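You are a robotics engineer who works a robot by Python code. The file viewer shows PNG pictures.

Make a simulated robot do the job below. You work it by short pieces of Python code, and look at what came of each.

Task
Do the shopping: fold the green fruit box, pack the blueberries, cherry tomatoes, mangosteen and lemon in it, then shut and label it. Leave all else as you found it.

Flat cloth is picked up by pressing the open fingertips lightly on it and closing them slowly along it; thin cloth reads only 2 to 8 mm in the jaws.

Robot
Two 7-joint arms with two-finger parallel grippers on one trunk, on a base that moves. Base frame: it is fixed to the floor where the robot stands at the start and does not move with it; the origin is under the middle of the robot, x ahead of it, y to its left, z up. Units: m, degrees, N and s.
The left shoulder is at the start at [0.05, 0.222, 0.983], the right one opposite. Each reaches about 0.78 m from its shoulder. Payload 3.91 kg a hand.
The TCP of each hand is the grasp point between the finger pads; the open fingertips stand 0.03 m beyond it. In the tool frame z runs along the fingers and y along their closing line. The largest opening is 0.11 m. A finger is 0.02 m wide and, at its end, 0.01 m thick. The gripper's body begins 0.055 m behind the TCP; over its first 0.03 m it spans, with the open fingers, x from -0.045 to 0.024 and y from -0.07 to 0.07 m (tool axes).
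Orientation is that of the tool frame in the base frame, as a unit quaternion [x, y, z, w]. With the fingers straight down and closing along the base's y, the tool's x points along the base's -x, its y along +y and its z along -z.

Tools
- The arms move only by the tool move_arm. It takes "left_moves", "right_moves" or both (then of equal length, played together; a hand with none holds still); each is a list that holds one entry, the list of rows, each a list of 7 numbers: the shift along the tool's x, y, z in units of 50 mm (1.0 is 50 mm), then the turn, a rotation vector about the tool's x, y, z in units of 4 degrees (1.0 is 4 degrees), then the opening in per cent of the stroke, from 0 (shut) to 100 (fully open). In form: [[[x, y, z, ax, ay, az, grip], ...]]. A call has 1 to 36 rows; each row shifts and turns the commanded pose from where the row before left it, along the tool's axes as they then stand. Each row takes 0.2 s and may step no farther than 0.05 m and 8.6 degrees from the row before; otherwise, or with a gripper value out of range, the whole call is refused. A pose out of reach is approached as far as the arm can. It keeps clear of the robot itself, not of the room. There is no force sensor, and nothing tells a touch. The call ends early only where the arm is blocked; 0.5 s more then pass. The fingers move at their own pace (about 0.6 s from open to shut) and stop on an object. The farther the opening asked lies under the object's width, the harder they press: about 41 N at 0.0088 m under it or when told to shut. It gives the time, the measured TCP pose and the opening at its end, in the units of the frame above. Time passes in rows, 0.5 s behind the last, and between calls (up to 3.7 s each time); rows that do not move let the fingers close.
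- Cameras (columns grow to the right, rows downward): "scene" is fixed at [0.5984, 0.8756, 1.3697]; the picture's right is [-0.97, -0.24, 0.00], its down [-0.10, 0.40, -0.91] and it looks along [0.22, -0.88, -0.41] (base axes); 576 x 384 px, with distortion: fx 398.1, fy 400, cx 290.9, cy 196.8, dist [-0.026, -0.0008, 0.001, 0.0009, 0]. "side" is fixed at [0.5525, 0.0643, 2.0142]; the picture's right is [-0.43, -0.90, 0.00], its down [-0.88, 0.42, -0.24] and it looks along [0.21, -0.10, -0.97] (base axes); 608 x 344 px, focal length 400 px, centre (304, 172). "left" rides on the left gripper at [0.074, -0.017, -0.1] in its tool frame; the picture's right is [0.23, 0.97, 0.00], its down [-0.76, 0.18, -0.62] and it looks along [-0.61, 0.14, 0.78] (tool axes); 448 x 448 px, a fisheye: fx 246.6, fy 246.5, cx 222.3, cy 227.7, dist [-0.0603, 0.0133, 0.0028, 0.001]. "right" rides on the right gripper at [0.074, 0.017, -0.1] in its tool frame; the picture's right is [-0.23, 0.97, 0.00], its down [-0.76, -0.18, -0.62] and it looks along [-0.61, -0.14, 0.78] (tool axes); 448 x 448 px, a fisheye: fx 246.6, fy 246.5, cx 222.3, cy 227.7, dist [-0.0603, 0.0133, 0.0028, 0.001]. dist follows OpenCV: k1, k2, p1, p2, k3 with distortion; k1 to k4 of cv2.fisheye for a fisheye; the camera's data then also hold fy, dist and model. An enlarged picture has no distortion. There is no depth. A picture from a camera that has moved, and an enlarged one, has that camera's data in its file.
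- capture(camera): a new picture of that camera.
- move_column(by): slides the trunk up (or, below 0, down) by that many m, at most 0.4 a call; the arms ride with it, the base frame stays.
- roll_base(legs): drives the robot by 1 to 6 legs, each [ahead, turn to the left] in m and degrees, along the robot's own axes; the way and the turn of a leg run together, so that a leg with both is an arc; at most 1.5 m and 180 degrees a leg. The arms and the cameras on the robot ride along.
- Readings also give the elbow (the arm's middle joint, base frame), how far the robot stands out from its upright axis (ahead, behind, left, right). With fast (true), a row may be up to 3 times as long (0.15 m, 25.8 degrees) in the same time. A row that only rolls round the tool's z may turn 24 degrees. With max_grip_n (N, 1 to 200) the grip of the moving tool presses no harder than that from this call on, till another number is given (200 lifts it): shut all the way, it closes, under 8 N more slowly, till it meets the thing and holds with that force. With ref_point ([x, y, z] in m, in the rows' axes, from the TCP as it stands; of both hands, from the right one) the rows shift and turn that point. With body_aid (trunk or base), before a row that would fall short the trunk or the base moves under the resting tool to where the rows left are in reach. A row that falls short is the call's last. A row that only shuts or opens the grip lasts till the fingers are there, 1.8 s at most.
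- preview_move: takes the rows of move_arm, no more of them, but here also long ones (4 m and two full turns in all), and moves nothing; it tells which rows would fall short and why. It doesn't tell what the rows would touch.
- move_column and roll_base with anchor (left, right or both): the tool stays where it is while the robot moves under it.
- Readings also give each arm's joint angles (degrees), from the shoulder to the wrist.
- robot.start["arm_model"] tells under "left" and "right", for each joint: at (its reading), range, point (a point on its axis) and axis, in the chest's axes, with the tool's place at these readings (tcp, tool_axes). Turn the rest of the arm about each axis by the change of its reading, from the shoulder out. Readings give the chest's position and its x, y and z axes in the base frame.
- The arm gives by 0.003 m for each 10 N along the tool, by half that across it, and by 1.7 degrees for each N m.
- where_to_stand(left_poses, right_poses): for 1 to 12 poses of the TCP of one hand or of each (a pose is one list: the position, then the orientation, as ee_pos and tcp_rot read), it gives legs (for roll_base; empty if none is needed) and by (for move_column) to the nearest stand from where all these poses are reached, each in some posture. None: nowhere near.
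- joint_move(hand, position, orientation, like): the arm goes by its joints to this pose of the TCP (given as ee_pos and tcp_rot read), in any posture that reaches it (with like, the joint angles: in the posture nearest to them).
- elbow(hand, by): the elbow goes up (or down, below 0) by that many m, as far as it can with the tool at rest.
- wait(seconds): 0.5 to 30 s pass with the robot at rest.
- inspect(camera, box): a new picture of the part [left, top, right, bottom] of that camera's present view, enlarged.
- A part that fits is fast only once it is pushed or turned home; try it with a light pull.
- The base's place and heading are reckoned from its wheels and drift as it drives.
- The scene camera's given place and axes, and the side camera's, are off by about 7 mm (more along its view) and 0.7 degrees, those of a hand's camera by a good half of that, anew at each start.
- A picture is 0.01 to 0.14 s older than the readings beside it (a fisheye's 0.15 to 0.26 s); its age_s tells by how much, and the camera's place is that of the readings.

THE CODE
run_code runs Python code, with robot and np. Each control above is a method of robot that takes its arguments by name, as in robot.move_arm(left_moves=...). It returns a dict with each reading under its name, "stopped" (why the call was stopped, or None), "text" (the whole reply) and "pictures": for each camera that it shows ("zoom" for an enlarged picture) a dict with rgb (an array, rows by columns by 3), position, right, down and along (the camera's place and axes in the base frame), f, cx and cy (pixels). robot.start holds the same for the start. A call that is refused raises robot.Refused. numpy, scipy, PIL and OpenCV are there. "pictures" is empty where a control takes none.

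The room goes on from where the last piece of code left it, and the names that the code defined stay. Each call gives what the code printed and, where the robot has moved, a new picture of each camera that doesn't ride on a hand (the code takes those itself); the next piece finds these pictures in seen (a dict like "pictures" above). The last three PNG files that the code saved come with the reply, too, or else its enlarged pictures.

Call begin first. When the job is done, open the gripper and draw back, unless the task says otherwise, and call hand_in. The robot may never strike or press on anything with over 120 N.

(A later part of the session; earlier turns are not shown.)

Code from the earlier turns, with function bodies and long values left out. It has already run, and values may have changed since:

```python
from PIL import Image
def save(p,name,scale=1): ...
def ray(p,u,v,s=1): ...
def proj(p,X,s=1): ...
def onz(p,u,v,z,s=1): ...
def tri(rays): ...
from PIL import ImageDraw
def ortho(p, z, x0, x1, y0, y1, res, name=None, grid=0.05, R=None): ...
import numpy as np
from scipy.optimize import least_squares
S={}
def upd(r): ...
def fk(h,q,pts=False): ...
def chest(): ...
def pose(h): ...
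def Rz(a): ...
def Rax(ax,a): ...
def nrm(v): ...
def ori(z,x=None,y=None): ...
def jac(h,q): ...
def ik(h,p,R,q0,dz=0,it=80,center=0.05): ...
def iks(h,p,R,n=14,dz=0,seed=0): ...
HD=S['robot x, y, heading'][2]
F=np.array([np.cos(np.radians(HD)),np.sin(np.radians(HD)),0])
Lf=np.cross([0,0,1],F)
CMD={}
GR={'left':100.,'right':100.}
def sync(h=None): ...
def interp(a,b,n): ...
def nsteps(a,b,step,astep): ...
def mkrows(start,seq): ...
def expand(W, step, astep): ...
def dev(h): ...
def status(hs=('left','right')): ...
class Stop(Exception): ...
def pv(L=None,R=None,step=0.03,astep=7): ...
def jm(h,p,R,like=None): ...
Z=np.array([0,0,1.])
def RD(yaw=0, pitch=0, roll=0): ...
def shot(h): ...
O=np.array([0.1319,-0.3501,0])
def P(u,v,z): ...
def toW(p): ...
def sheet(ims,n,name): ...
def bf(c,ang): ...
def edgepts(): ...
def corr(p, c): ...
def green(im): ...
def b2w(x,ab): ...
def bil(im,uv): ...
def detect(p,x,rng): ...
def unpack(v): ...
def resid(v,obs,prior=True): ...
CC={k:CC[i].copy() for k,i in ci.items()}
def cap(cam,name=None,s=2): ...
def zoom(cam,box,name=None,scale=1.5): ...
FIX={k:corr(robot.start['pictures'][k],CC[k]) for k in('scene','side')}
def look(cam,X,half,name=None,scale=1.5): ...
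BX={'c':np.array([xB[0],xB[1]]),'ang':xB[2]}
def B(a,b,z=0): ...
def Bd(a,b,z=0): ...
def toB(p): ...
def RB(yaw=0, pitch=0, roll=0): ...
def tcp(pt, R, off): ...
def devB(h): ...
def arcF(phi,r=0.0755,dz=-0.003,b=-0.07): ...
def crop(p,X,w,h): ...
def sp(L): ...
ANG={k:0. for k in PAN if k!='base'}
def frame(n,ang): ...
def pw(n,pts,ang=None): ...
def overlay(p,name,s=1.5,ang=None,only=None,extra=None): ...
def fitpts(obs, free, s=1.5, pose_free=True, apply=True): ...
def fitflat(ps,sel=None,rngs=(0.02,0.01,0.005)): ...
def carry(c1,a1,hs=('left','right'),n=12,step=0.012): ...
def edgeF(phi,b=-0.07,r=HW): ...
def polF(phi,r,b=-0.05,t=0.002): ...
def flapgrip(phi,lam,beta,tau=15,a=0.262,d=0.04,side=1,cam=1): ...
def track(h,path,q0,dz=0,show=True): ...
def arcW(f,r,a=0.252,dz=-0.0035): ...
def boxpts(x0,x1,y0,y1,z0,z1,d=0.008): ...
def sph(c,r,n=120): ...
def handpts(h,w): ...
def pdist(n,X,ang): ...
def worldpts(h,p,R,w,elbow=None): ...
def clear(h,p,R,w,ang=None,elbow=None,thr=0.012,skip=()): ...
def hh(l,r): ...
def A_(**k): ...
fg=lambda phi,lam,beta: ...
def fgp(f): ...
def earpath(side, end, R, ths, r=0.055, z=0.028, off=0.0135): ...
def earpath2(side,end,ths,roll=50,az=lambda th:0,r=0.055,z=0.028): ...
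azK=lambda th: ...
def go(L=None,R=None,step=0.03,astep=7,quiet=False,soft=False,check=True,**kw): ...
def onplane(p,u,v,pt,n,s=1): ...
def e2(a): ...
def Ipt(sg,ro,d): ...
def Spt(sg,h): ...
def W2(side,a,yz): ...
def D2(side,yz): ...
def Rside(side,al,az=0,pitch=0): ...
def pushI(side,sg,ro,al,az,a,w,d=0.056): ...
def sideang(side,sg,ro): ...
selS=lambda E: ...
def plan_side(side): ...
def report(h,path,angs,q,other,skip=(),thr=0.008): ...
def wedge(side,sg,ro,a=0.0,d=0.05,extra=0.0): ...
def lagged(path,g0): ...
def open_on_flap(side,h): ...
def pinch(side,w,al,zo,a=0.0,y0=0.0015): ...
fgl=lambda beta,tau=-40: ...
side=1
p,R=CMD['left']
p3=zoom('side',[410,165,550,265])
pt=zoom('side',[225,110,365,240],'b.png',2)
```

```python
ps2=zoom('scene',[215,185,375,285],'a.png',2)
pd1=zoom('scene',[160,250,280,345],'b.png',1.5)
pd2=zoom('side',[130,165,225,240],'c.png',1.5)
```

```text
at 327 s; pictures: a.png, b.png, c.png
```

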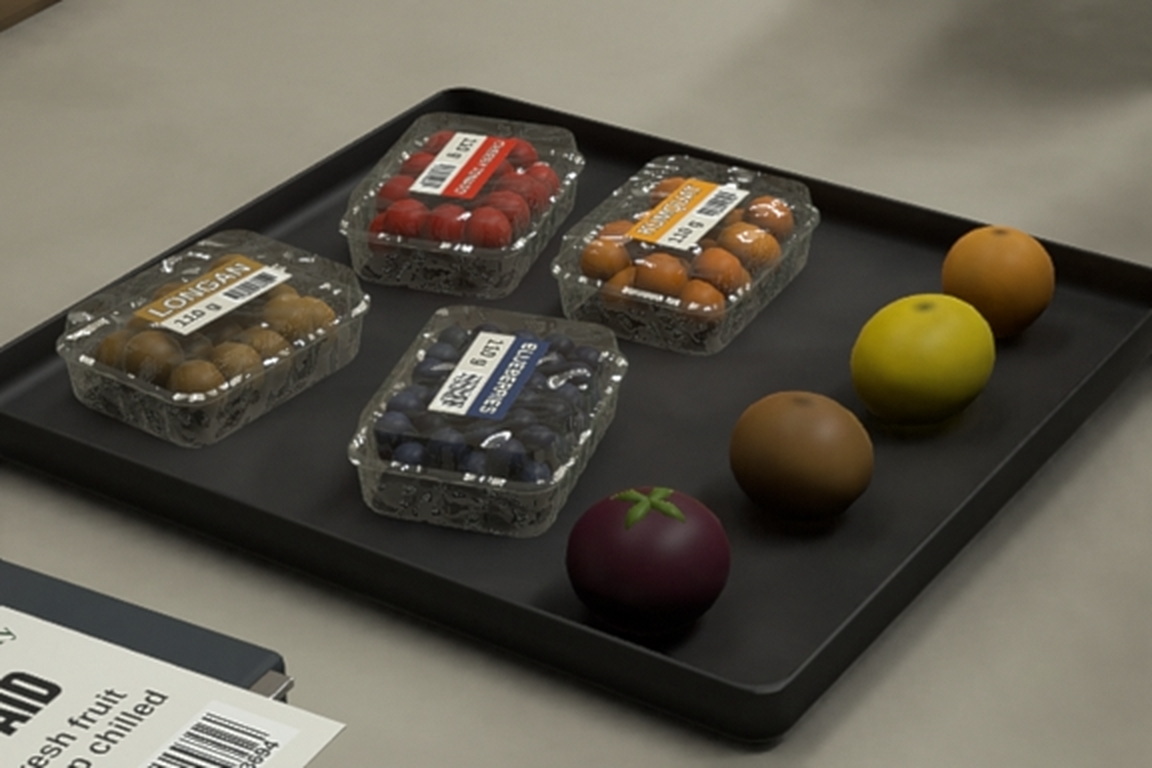

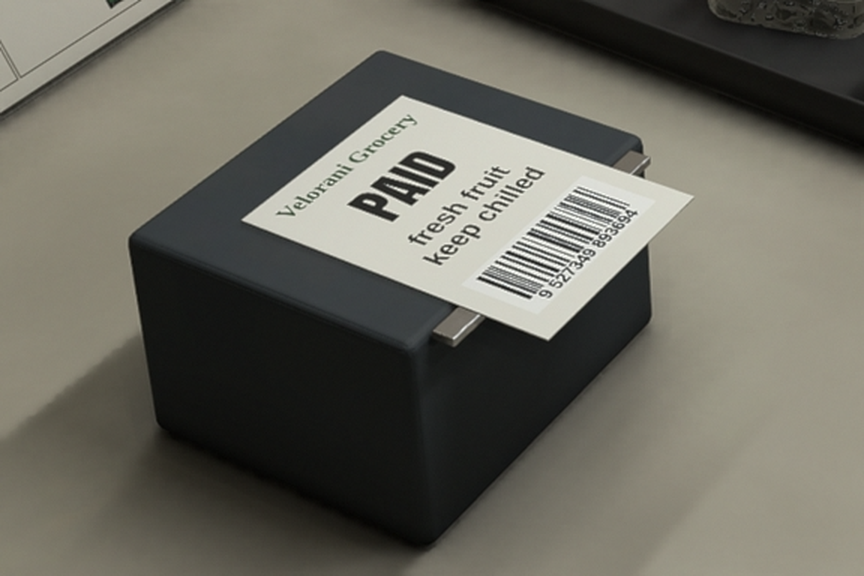

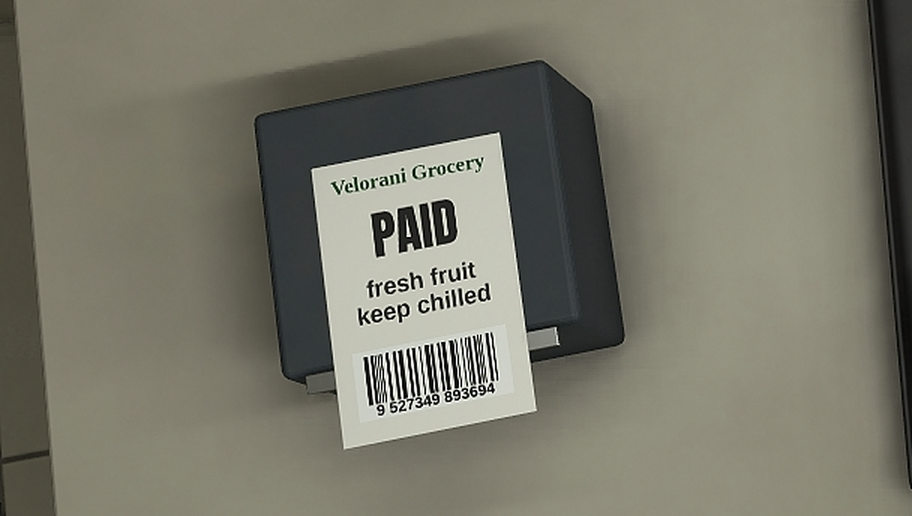

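```python
def T2(pa,ua,sa,pb,ub,sb,name):
    X,e=tri([ray(pa,*ua,sa),ray(pb,*ub,sb)]); print(name,np.round(toW(X),4),e[0]); return X
LAB=[T2(pd2,a,1.5,pd1,b,1.5,'label') for a,b in(((311,169),(241,220)),((499,132),(402,96)),((536,410),(695,197)),((343,449),(551,340)))]
DISP=[T2(pd2,a,1.5,pd1,b,1.5,'disp') for a,b in(((255,116),(129,241)),((545,61),(382,50)),((283,375),(416,348)),((558,345),(651,158)))]
BL=[T2(pt,a,2,ps2,b,2,'blue lab') for a,b in(((414,356),(427,409)),((511,319),(480,331)),((529,362),(549,342)),((432,401),(501,421)))]
TL=[T2(pt,a,2,ps2,b,2,'tom lab') for a,b in(((636,147),(409,191)),((729,110),(456,131)),((747,152),(519,140)),((653,188),(474,200)))]
MG=T2(pt,(401,546),2,ps2,(648,560),2,'mangosteen');T2(pt,(396,542),2,ps2,(650,498),2,'calyx')
LE=T2(pt,(704,535),2,ps2,(922,360),2,'lemon');T2(pt,(703,529),2,ps2,(924,306),2,'lemon top')
KI=T2(pt,(552,546),2,ps2,(801,454),2,'kiwi');OR=T2(pt,(832,512),2,ps2,(998,280),2,'orange')
Wmap=lambda Pn: O+Pn[:,:1]*F+Pn[:,1:2]*Lf+Pn[:,2:]*Z
ortho(pt,0.885,0.38,0.76,0.32,0.70,0.0004,'a.png',0.02,R=Wmap);
```

```text
label [0.5768 0.885  0.9253] 0.0006
label [0.5782 0.8093 0.9252] 0.0004
label [0.4646 0.8072 0.925 ] 0.0002
label [0.4628 0.8828 0.9252] 0.0
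disp [0.6031 0.9061 0.9217] 0.0002
disp [0.6048 0.7885 0.9227] 0.0004
disp [0.4955 0.9033 0.9239] 0.0007
disp [0.4887 0.796  0.9241] 0.0003
blue lab [0.5694 0.6062 0.8879] 0.0004
blue lab [0.5811 0.5515 0.8883] 0.0004
blue lab [0.556  0.5459 0.888 ] 0.0007
blue lab [0.5434 0.6006 0.8878] 0.0001
tom lab [0.6656 0.4669 0.8876] 0.0
tom lab [0.6776 0.4122 0.8888] 0.0004
tom lab [0.6514 0.4069 0.8886] 0.0
tom lab [0.6398 0.4617 0.8878] 0.0006
mangosteen [0.4714 0.6304 0.8733] 0.0003
calyx [0.4705 0.6307 0.8964] 0.0005
lemon [0.448  0.4692 0.8734] 0.0002
lemon top [0.448  0.4701 0.8956] 0.0001
kiwi [0.4566 0.5506 0.8747] 0.0002
orange [0.4477 0.3989 0.8737] 0.0001
at 327 s; pictures: a.png
```

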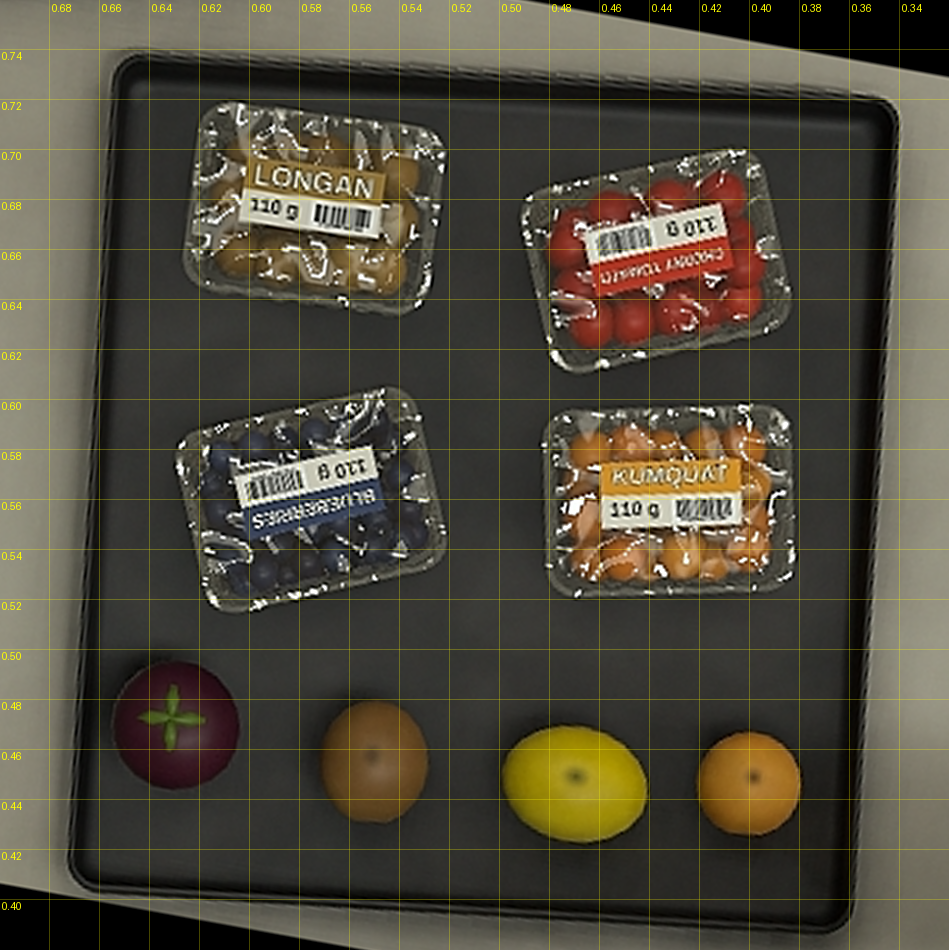

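```python
ANG.update(F=88,K=88.5,eFL=90,eKL=90,eFR=90,eKR=90)
p,R=CMD['right']; go(R=[(p+Z*0.02,),(p+Z*0.11+Bd(-0.01,0),),(P(0.32,-0.22,1.12),RD(0,0,10),100)],quiet=True)
pp=pinch(1,0.010,0,0.035)
go(L=[(pp[0]+Z*0.08,pp[1],30),pp],quiet=True)
go(L=[(None,None,0),(None,None,0),(None,None,0)],max_grip_n=20); 
carry(P(0.457,0.12,0),HD-25,hs=('left',),n=14,step=0.015)
go(L=[(None,None,30),(None,None,30)],quiet=True,max_grip_n=200)
p,R=CMD['left']; go(L=[(p+Z*0.09,),(P(0.34,0.30,1.14),RD(0,0,-10),100)],quiet=True)
p3=zoom('side',[350,90,520,240]);overlay(p3,'a.png');
```

```text
left p [ 0.5053 -0.3049  0.9187] dev mm [ 1.6 -0.6  0.7] deg [ 0.1 -0.1  0.3] w 0.009 q [ 78  45 -88 124  79 -89  79]
left p [ 0.6886 -0.2589  0.9191] dev mm [3.2 0.5 1.1] deg [-0.2  0.1 -0.1] w 0.009 q [ 82  43 -87  84  84 -86  16]
at 340 s; pictures: scene, side, a.png
```

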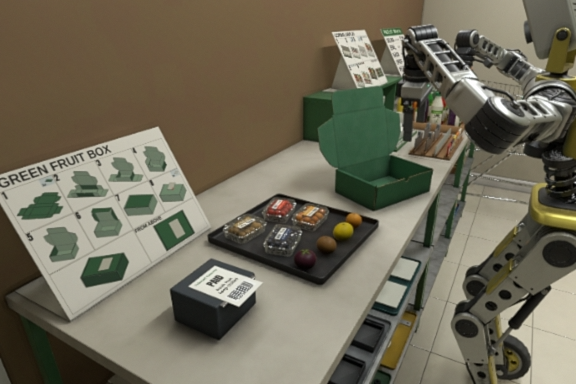

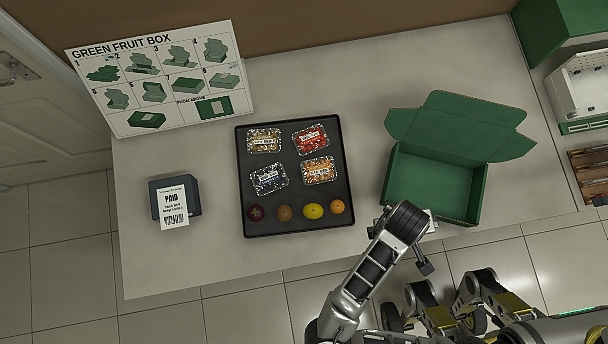

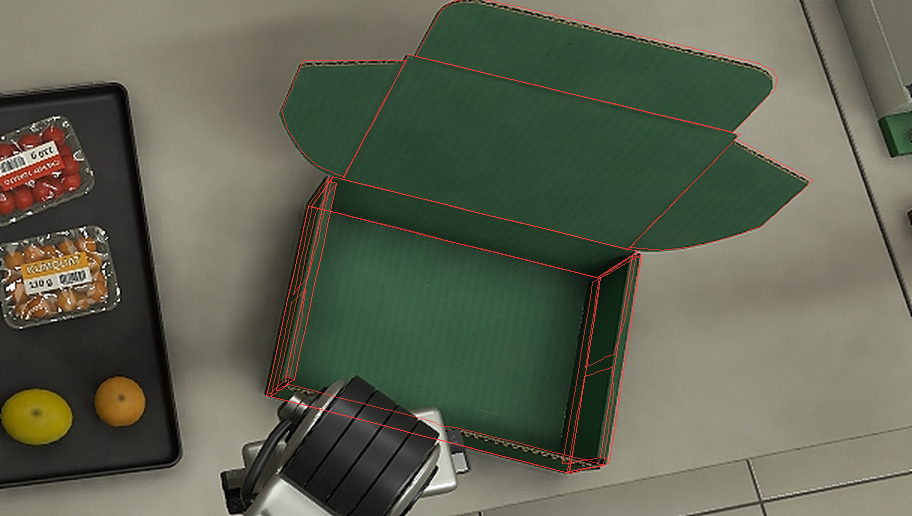

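```python
go(L=[(P(0.30,0.17,1.17),RD(0,0,0))],R=[(P(0.30,-0.17,1.17),RD(0,0,0))]); print(S['stands out'],toW(S['left_elbow']),toW(S['right_elbow']))
r=upd(robot.roll_base(legs=[[0,90],[0.30,0],[0,-115]])); print(r['stopped'],S['robot x, y, heading'],toW(S['chest position'])); sync()
status()
```

```text
left p [ 0.4667 -0.2664  1.1712] dev mm [ 0.6 -1.1  1.2] deg [ 0.  -0.   0.2] w 0.1102 q [ 119   49  -79  121  125 -107   80]
right p [ 0.3771 -0.5957  1.1687] dev mm [ 0.7 -2.5 -1.3] deg [ 0.1 -0.1 -0.1] w 0.1099 q [ 117   50  -77  122  124 -108   80]
[0.342, 0.293, 0.497, 0.501] [0.2386 0.4348 1.2701] [ 0.2366 -0.4341  1.2596]
None [0.2249, -0.066, -40.7] [0.014  0.3017 1.1619]
left p [ 0.5615 -0.1309  1.1711] dev mm [0. 0. 0.] deg [0. 0. 0.] w 0.1102 q [ 119   49  -78  121  125 -107   80]
right p [ 0.335  -0.3878  1.1677] dev mm [0. 0. 0.] deg [0. 0. 0.] w 0.1099 q [ 117   50  -77  122  124 -107   80]
at 352 s; pictures: scene, side
```

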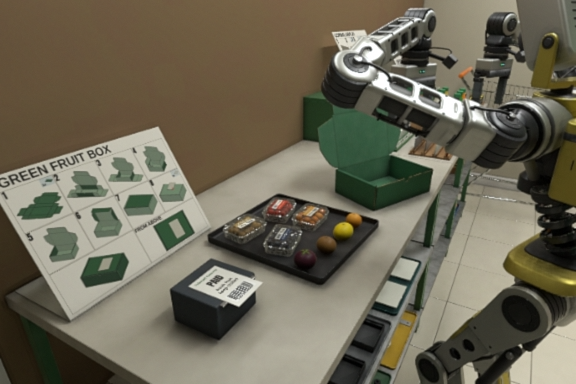

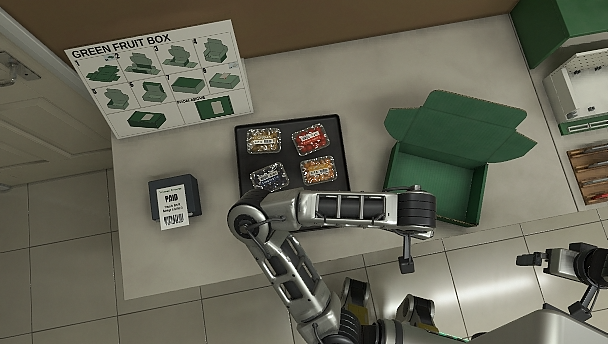

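```python
print(S['last']['text'][-50:])
go(L=[(P(0.53,0.50,1.02),RD(-78,0,0))])
pa=cap('left')
go(L=[(P(0.50,0.52,1.00),RD(0,-10,0))])
pb=cap('left')
pk=zoom('side',[225,110,365,240])
def dots(p,pts,name,s=2):
    im=Image.fromarray(p['rgb']); im=im.resize((int(im.width*s),int(im.height*s)),Image.LANCZOS); d=ImageDraw.Draw(im)
    for u,v in proj(p,np.array(pts),s): d.ellipse([u-2,v-2,u+2,v+2],fill=(0,255,255))
    im.save(name)
dots(pa,BL+TL+[MG,LE,KI,OR]+LAB,'a.png'); dots(pb,BL+TL+[MG,LE,KI,OR]+LAB,'b.png')
```

```text
1], [0.2627, 0.9649, 0.0], [-0.0001, 0.0001, 1.0]]
left p [ 0.7732 -0.0069  1.0191] dev mm [-1.9  0.8 -0.9] deg [0.1 0.1 0.4] w 0.1102 q [ 92  81 -82 108  93 -99 -25]
left p [0.7507 0.0181 0.9983] dev mm [-0.7 -1.4 -1.7] deg [-0.3  0.1  0.1] w 0.1102 q [  86   84  -82  108   99 -100   50]
at 358 s; pictures: scene, side, a.png, b.png
```

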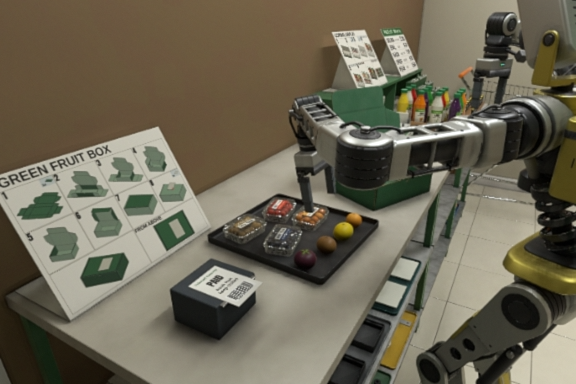

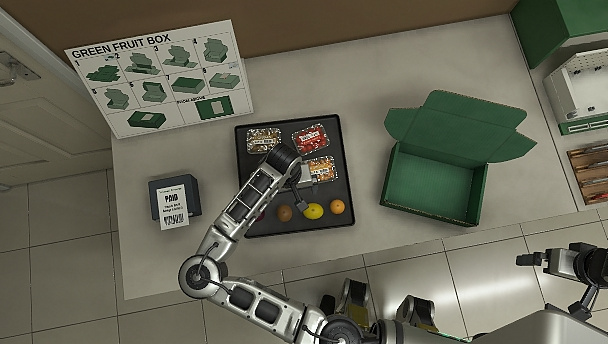

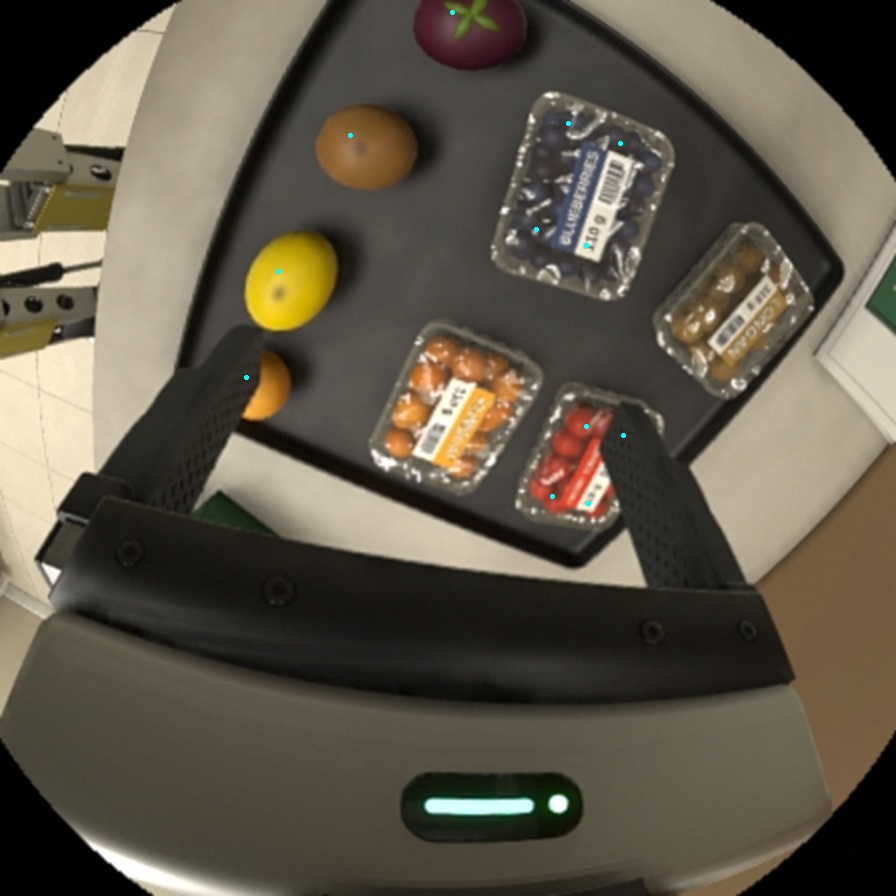

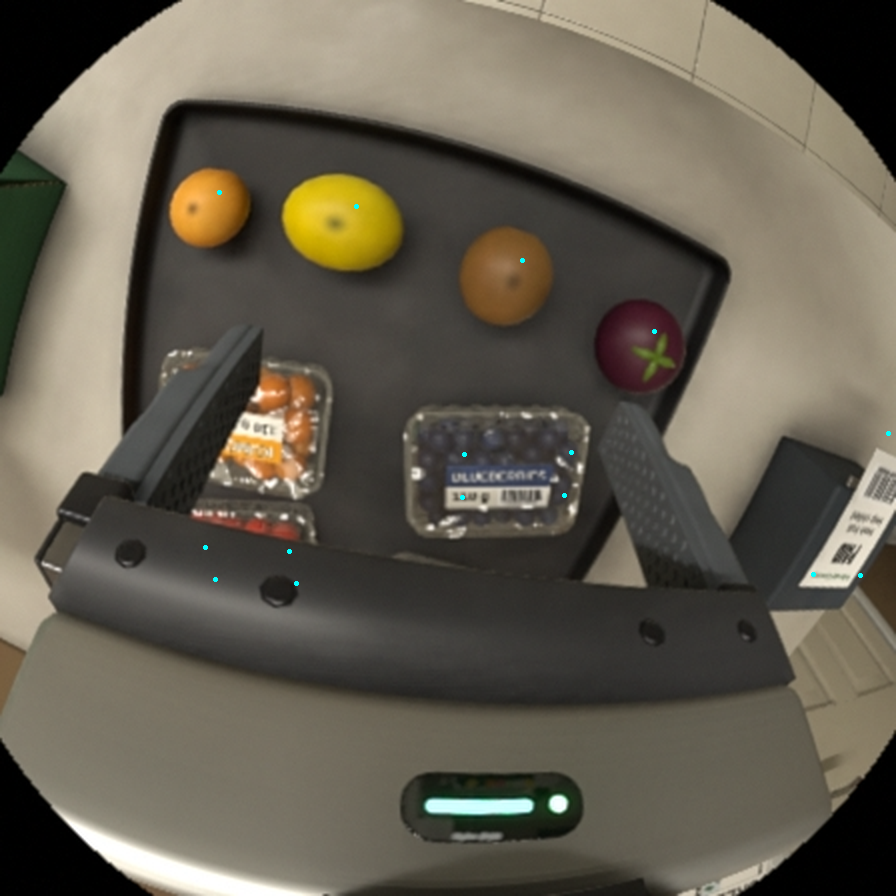

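```python
DR={'R':np.eye(3),'t':np.zeros(3)}
_corr=corr
def fixdrift(p):
    q=dict(p); q['position']=DR['R']@p['position']+DR['t']
    for k in('right','down','along'): q[k]=DR['R']@p[k]
    return q
def cap(cam,name=None,s=2):
    p=corr(robot.capture(camera=cam)['pictures'][cam],CC[cam]); p['cam']=cam
    if cam in('side','scene'): p=fixdrift(p)
    if name: save(p,name,s)
    return p
def zoom(cam,box,name=None,scale=1.5):
    p=corr(robot.inspect(camera=cam,box=[int(round(b)) for b in box])['pictures']['zoom'],CC[cam]); p['cam']=cam
    if cam in('side','scene'): p=fixdrift(p)
    if name: save(p,name,scale)
    return p
LM={'BL':np.array(BL),'TL':np.array(TL),'LAB':np.array(LAB),'DISP':np.array(DISP),'MG':MG,'LE':LE,'KI':KI,'OR':OR}
def register(obs,s=2):
    global O,F,Lf,HD,FIX
    c=np.mean([o[1] for o in obs],0); c[2]=0
    def T(x,X): return Rz(x[2])@(X-c)+c+[x[0],x[1],0]
    f=lambda x: np.concatenate([proj(p,T(x,X),s)[0]-uv for p,X,uv in obs])
    x=least_squares(f,[0,0,0.],x_scale=[.01,.01,1],loss='soft_l1',f_scale=2).x; print('drift',x,'res',np.round(f(x),1))
    R=Rz(x[2]); t=T(x,np.zeros(3))
    DR['R']=R@DR['R']; DR['t']=R@DR['t']+t
    for k in LM: LM[k]=LM[k]@R.T+t
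    O=R@O+t;F=R@F;Lf=R@Lf;HD+=x[2]
    BX['c']=(R@np.r_[BX['c'],0]+t)[:2]; BX['ang']+=x[2]
    FIX={k:fixdrift(corr(robot.start['pictures'][k],CC[k])) for k in('scene','side')}
register([(pa,BL[0],(633,159)),(pa,BL[1],(601,262)),(pa,BL[2],(555,248)),(pa,BL[3],(584,140)),(pa,LE,(291,281)),(pa,KI,(366,147)),(pa,TL[2],(560,507)),
 (pb,BL[0],(550,507)),(pb,BL[1],(445,508)),(pb,BL[2],(447,465)),(pb,BL[3],(555,465)),(pb,LE,(343,222)),(pb,KI,(506,276)),(pb,OR,(210,207)),(pb,MG,(639,345)),(pb,LAB[1],(799,586)),(pb,LAB[2],(877,448))])
go(L=[(P(0.45,0.36,1.05),RD(-50,0,0)),(B(-0.03,0.03,0.17),RB(-90))])
pc=cap('left'); overlay(pc,'a.png',2)
```

```text
drift [ 0.0079 -0.0072 -0.4812] res [-0.5  3.9 -4.   1.2 -6.4 -0.6 -2.5  2.5 -0.5  2.8 -1.4  2.7 -2.5 -0.2  0.   2.1  3.7  2.3  2.9  3.2  1.7  2.   0.4  0.7  2.4  0.3 -0.3  0.5  3.3
  2.   2.4  0.3  1.6 -0.2]
left p [ 0.6052 -0.319   1.0229] dev mm [-0.5 -0.7 -0.1] deg [-0.1 -0.  -0. ] w 0.1102 q [ 88  22 -80  91  88 -99 -21]
at 362 s; pictures: scene, side, a.png
```

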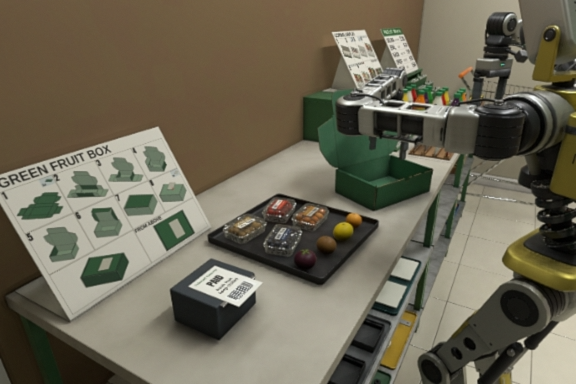

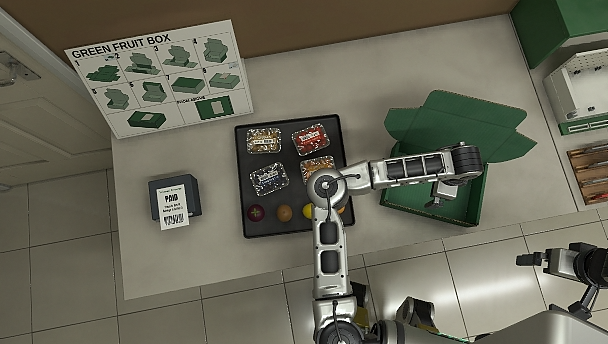

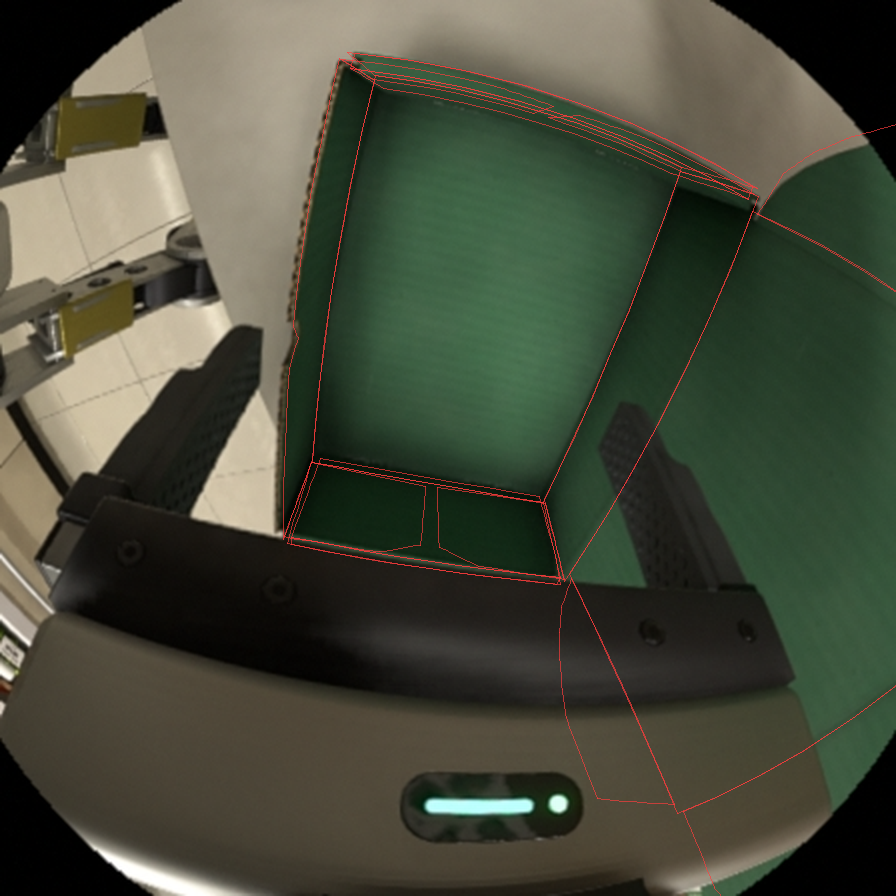

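```python
def punnet(k):
    Q=LM[k]; c=Q.mean(0); lng=nrm((Q[0]-Q[1])+(Q[3]-Q[2])); lng[2]=0
    return np.r_[c[:2],0.888],ori([0,0,-1],x=lng)
pB,RBb=punnet('BL'); print(toW(pB))
go(L=[(P(0.45,0.38,1.04),RD(-90)),(pB+Z*0.10,RBb,81),(pB+Z*0.045,)])
pa=cap('left'); dots(pa,list(LM['BL'])+[pB+RBb@[0,s*0.038,0.01] for s in(1,-1)],'a.png',1.5)
```

```text
[0.5625 0.5761 0.888 ]
left p [0.8338 0.049  0.9313] dev mm [-0.6 -0.5 -1.7] deg [-0.2  0.   0.1] w 0.0888 q [ 69  84 -76  94  87 -83 -42]
at 366 s; pictures: scene, side, a.png
```

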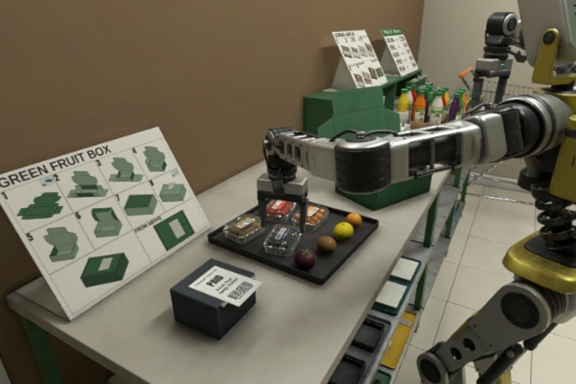

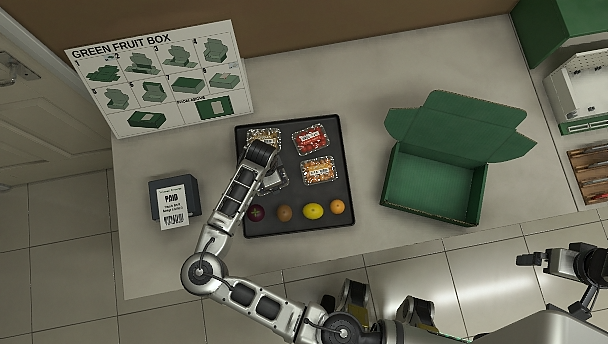

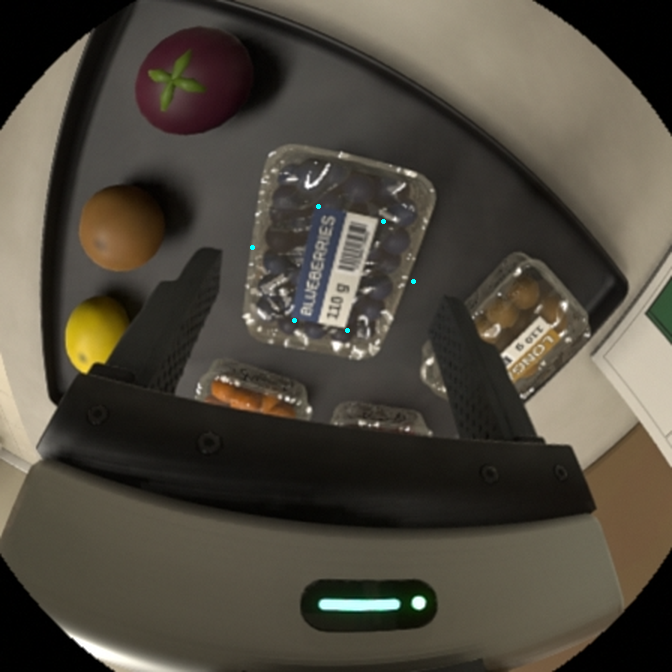

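```python
def grab(h,n=10,wait=1.2):
    go(**{('L' if h=='left' else 'R'):[(None,None,0)]},max_grip_n=n,quiet=True); upd(robot.wait(seconds=wait)); print('width',S[h+'_gripper_width'],np.round(dev(h)[0],1))
pB=pB-RBb[:,1]*0.001
go(L=[(pB+Z*0.001,)],step=0.012)
grab('left',10)
go(L=[(pB+Z*0.03,)],step=0.01,quiet=True); go(L=[(pB+Z*0.125,)],step=0.025)
look('scene',pB+Z*0.08,0.1,'a.png');
```

```text
left p [0.8324 0.0498 0.8871] dev mm [-1.   0.2 -1.9] deg [-0.2  0.   0.1] w 0.0888 q [ 66  83 -79  93  86 -77 -42]
width 0.0745 [-0.9 -0.8 -0.5]
left p [0.8324 0.0487 1.0115] dev mm [-1.  -0.9 -1.5] deg [-0.2  0.   0.1] w 0.0745 q [ 76  84 -68  95  89 -99 -41]
at 372 s; pictures: scene, side, a.png
```

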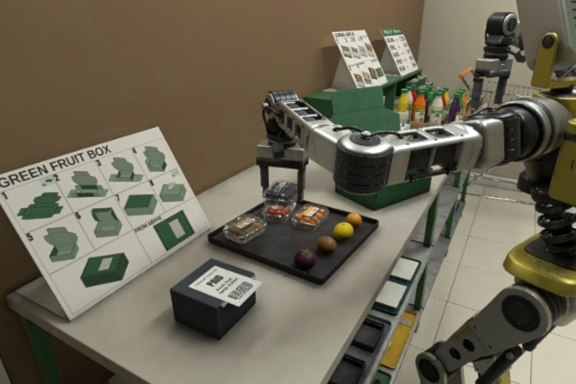

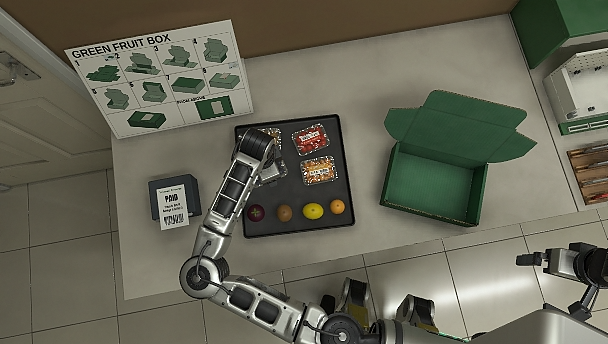

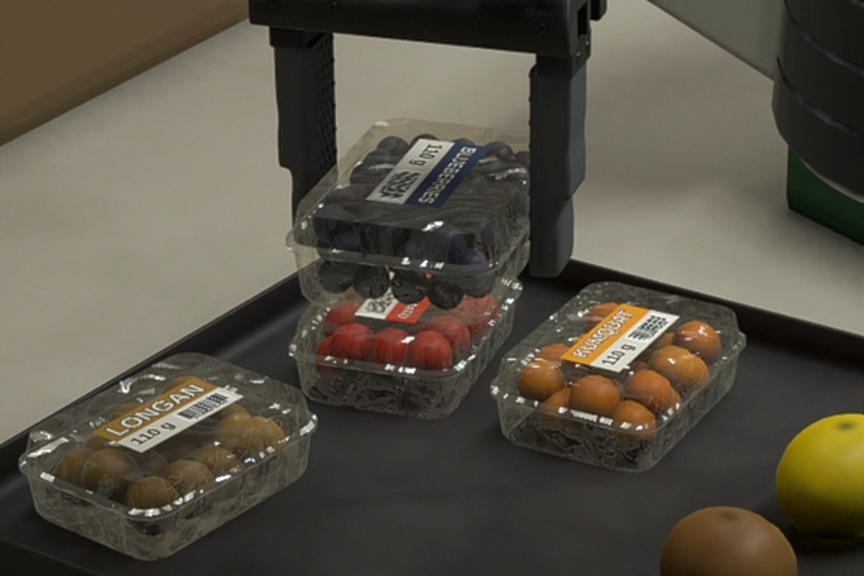

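```python
def toBox(a,b,z,R,rel,hover=0.16):
    way=[(B(a-0.01,0.26,hover),R),(B(a,b,hover),R)]
    bad=[clear('left',p,R_,S['left_gripper_width'],thr=0.01) for p,R_,g in expand({'left':way},0.03,7)['left']]
    assert not any(bad),bad
    go(L=way,quiet=True)
    print(clear('left',B(a,b,z),R,rel,thr=0.01))
    go(L=[(B(a,b,z+0.02),)],step=0.02,quiet=True); go(L=[(B(a,b,z+0.003),)],step=0.006); go(L=[(B(a,b,z),)])
toBox(-0.018,-0.052,0.036,RB(-90),0.086)
overlay(cap('left'),'a.png',only=['base']);
```

```text
['fing-table 9', 'fing-base 6']
left p [ 0.5592 -0.3892  0.8913] dev mm [-2.  -1.  -0.7] deg [ 0.  -0.1  0.2] w 0.0745 q [ 77   6 -87  74  77 -88 -21]
left p [ 0.559  -0.3904  0.8904] dev mm [-2.2 -2.2  1.4] deg [ 0.1 -0.2  0.2] w 0.0745 q [ 76   6 -87  73  76 -88 -22]
at 380 s; pictures: scene, side, a.png
```

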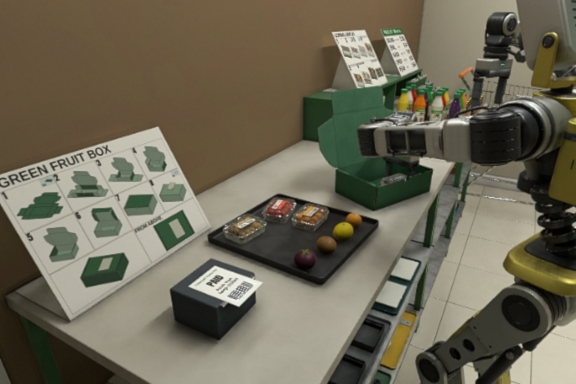

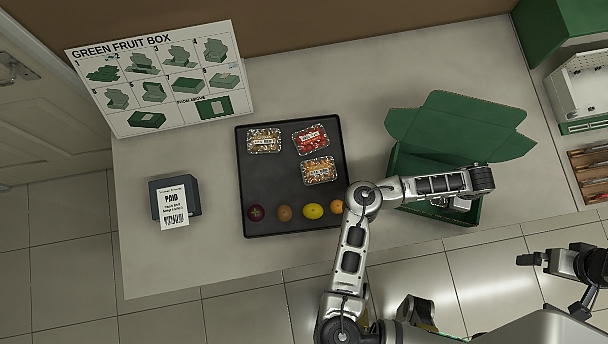

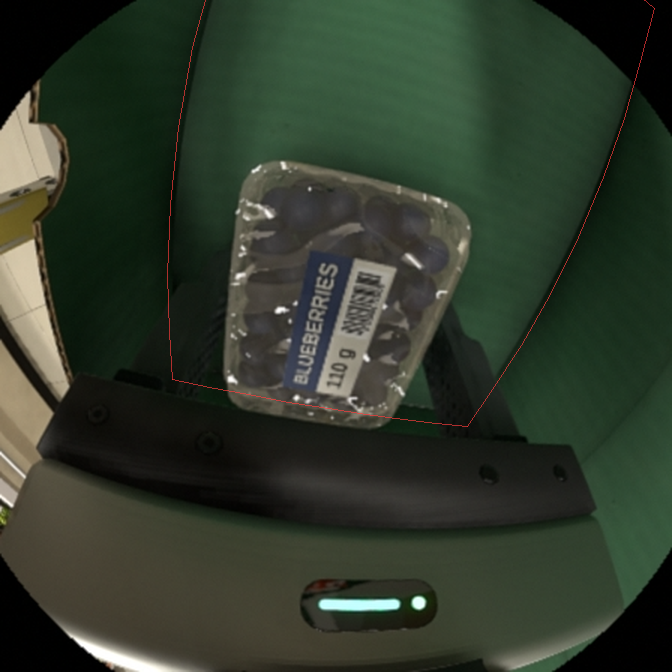

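```python
def release(w,up=0.125):
    go(L=[(None,None,w/0.0011),(None,None,w/0.0011)],quiet=True,max_grip_n=200); upd(robot.wait(seconds=0.5)); print('w',S['left_gripper_width'])
    p,R=CMD['left']; go(L=[(p-R[:,2]*0.04,)],step=0.015,quiet=True); go(L=[(p-R[:,2]*up,)],quiet=True)
release(0.087)
pT,RT=punnet('TL'); print(toW(pT))
go(L=[(B(-0.03,0.26,0.16),None,78),(pT+Z*0.10,RT),(pT+Z*0.045,)])
pa=cap('left'); dots(pa,list(LM['TL'])+[pT+RT@[0,s*0.0375,0.01] for s in(1,-1)],'a.png',1.5)
```

```text
w 0.0873
[0.6586 0.4369 0.888 ]
left p [ 0.8904 -0.1112  0.9317] dev mm [ 1.4 -0.7 -1.3] deg [-0.2  0.1  0.2] w 0.0861 q [ 78  52 -77  65  82 -90 -40]
at 387 s; pictures: scene, side, a.png
```

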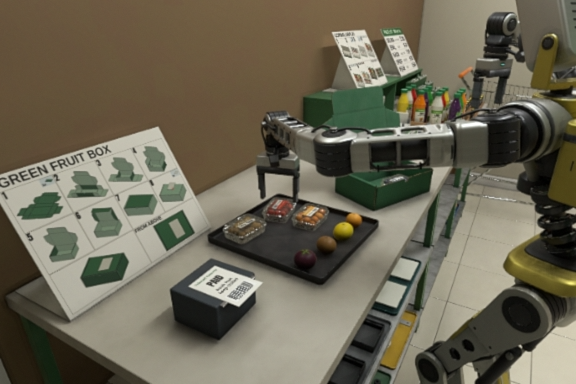

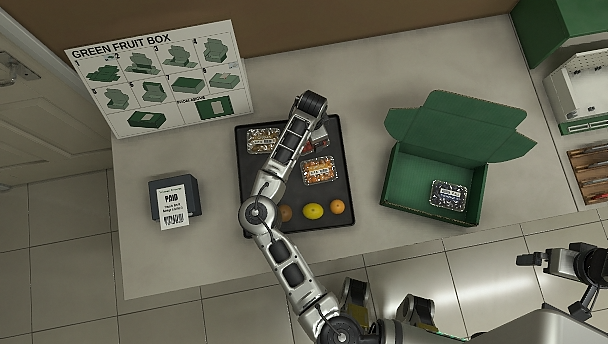

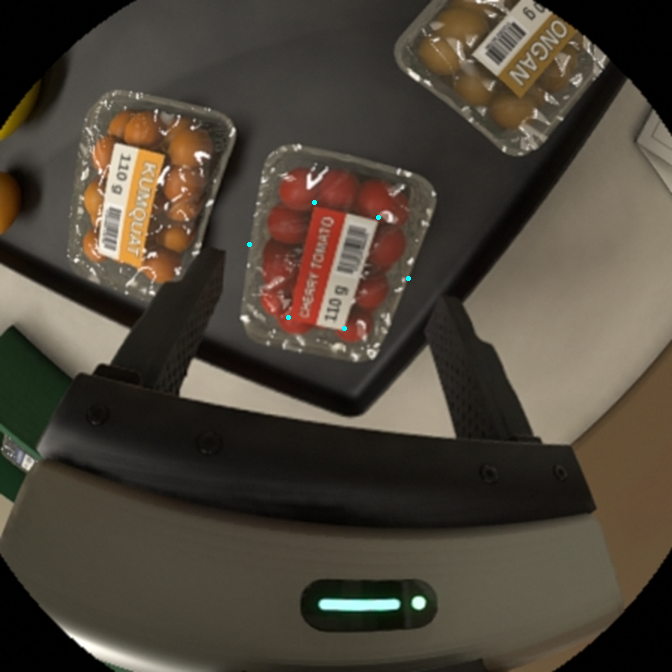

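```python
pT=pT-RT[:,1]*0.001
go(L=[(pT+Z*0.02,)],step=0.012,quiet=True); go(L=[(pT+Z*0.002,)],step=0.006)
grab('left',10)
go(L=[(pT+Z*0.03,)],step=0.01,quiet=True); go(L=[(pT+Z*0.125,)],step=0.025)
p3=zoom('side',[375,135,495,235]); ortho(p3,0.883,-0.1,0.1,-0.14,0.14,0.0004,'b.png',0.02,R=bf(BX['c'],BX['ang']))
assert S['left_gripper_width']>0.07
toBox(-0.016,0.054,0.038,RB(-90),0.086)
overlay(cap('left'),'a.png',only=['base']);
```

```text
left p [ 0.8866 -0.112   0.8884] dev mm [-1.4 -1.6 -1.6] deg [-0.2  0.2  0.2] w 0.0861 q [ 73  51 -77  64  81 -85 -40]
width 0.0747 [-1.5 -1.6 -1.7]
left p [ 0.8873 -0.1104  1.0116] dev mm [-0.7  0.  -1.4] deg [-0.2  0.1  0.2] w 0.0747 q [  86   52  -75   66   83 -100  -39]
['fing-base 8']
left p [ 0.6313 -0.3097  0.8918] dev mm [-0.7 -0.4 -2.2] deg [-0.2  0.1  0.2] w 0.0747 q [ 75  25 -84  88  76 -89 -26]
left p [ 0.6314 -0.3085  0.8892] dev mm [-0.6  0.8 -1.8] deg [-0.3  0.   0.2] w 0.0747 q [ 75  25 -84  88  76 -89 -26]
at 400 s; pictures: scene, side, b.png, a.png
```

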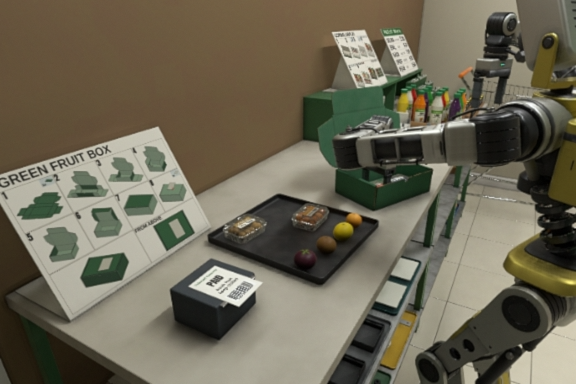

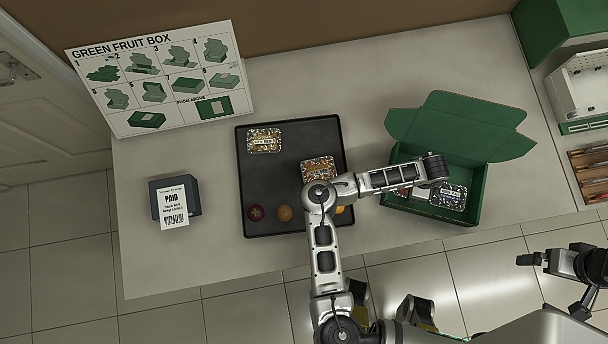

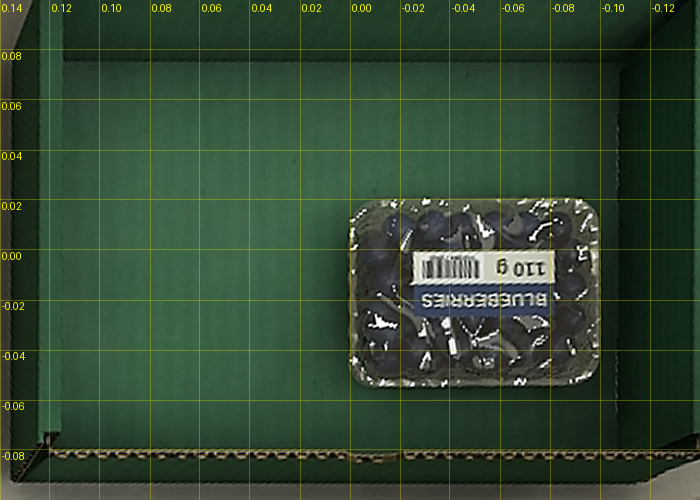

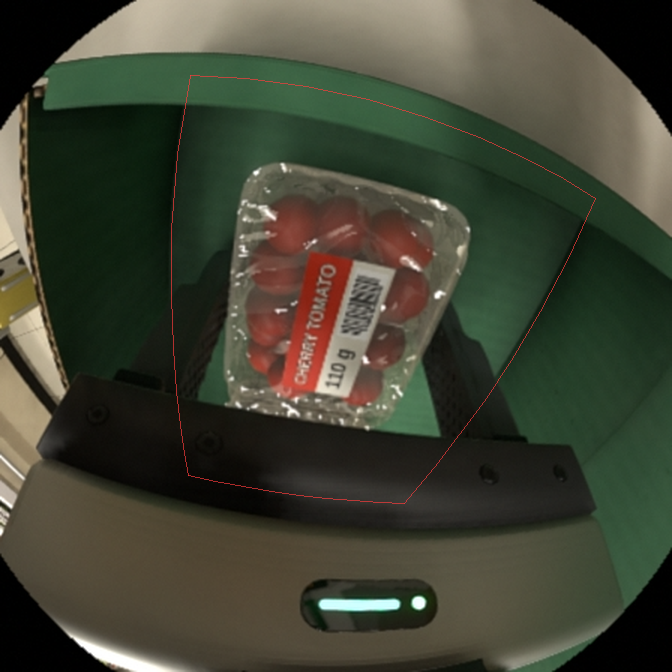

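```python
go(L=[(CMD['left'][0]-Z*0.0015,)]); release(0.087)
RPl=RB(0,12); offF=np.array([0,0,0.016])
RM=Rz(-65)@RPl; pM=tcp(LM['MG'],RM,offF)
go(L=[(B(-0.03,0.26,0.16),None,60),(pM-RM[:,2]*0.10,RM),(pM-RM[:,2]*0.05,)])
pa=cap('left'); dots(pa,[LM['MG'],LM['KI'],LM['LE']],'a.png',1.5)
p3=zoom('side',[375,135,495,235]); ortho(p3,0.883,-0.1,0.1,-0.14,0.14,0.0004,'b.png',0.02,R=bf(BX['c'],BX['ang']));
```

```text
left p [ 0.6319 -0.3102  0.889 ] dev mm [-0.1 -0.9 -0.5] deg [-0.3  0.   0.2] w 0.0747 q [ 75  25 -84  88  76 -88 -26]
w 0.0865
left p [0.764  0.1406 0.935 ] dev mm [-1.2  0.7 -2.9] deg [ 0.  -0.2  0. ] w 0.0655 q [ 71 109 -84 107 104 -72 -70]
at 409 s; pictures: scene, side, a.png, b.png
```

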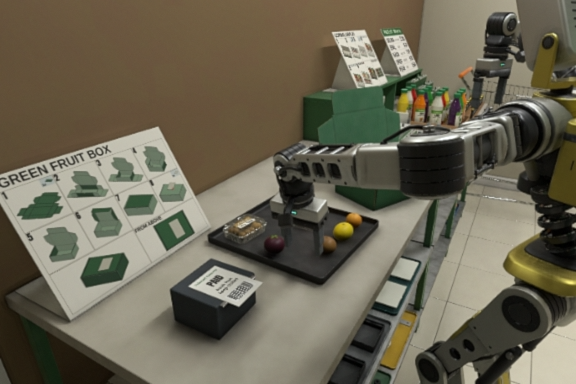

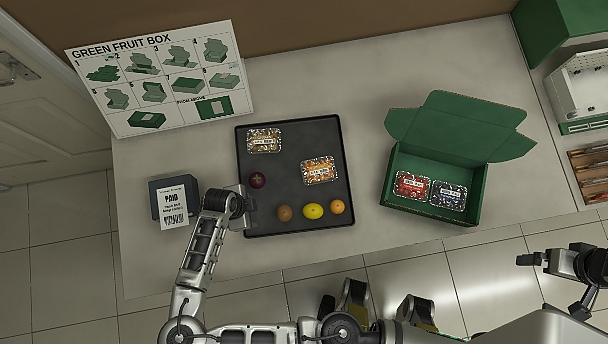

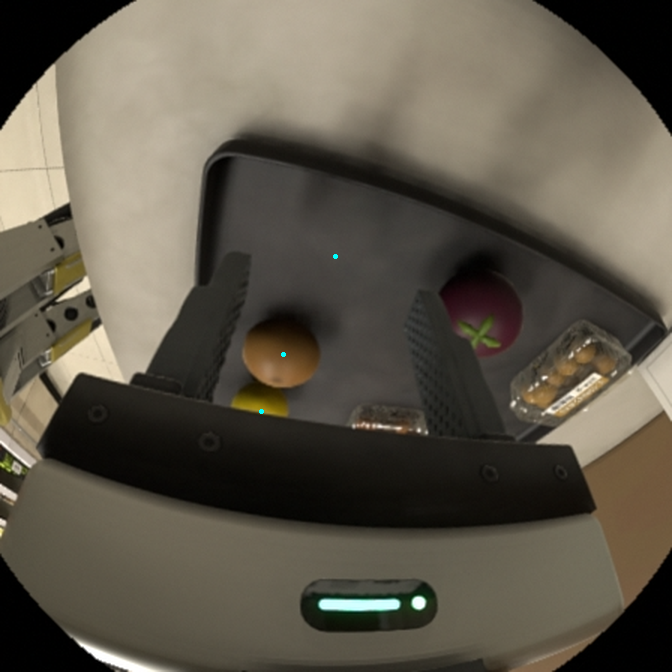

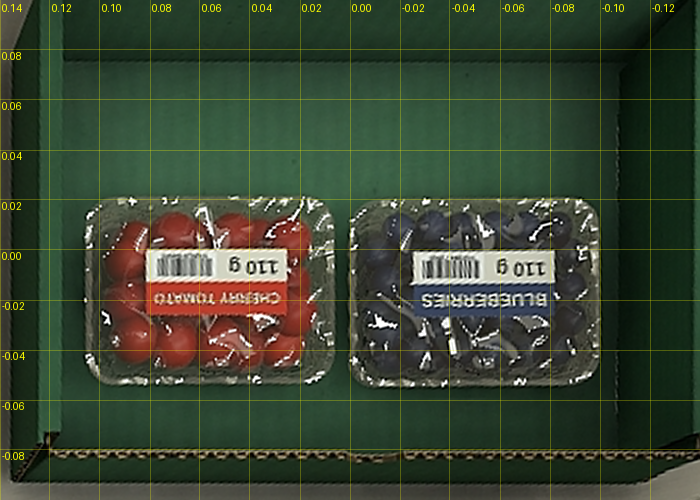

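```python
go(L=[(pM-RM[:,2]*0.12,)])
upd(robot.wait(seconds=1))
pt2=zoom('side',[225,110,365,240],'a.png',1.5); ps3=zoom('scene',[215,185,375,285],'b.png',1.5); pa=cap('left','c.png',1.5)
```

```text
left p [0.7691 0.1531 1.0052] dev mm [-0.1 -0.8 -1.1] deg [ 0.1 -0.3  0. ] w 0.0655 q [ 74 111 -74 105 107 -86 -71]
at 411 s; pictures: scene, side, a.png, b.png, c.png
```

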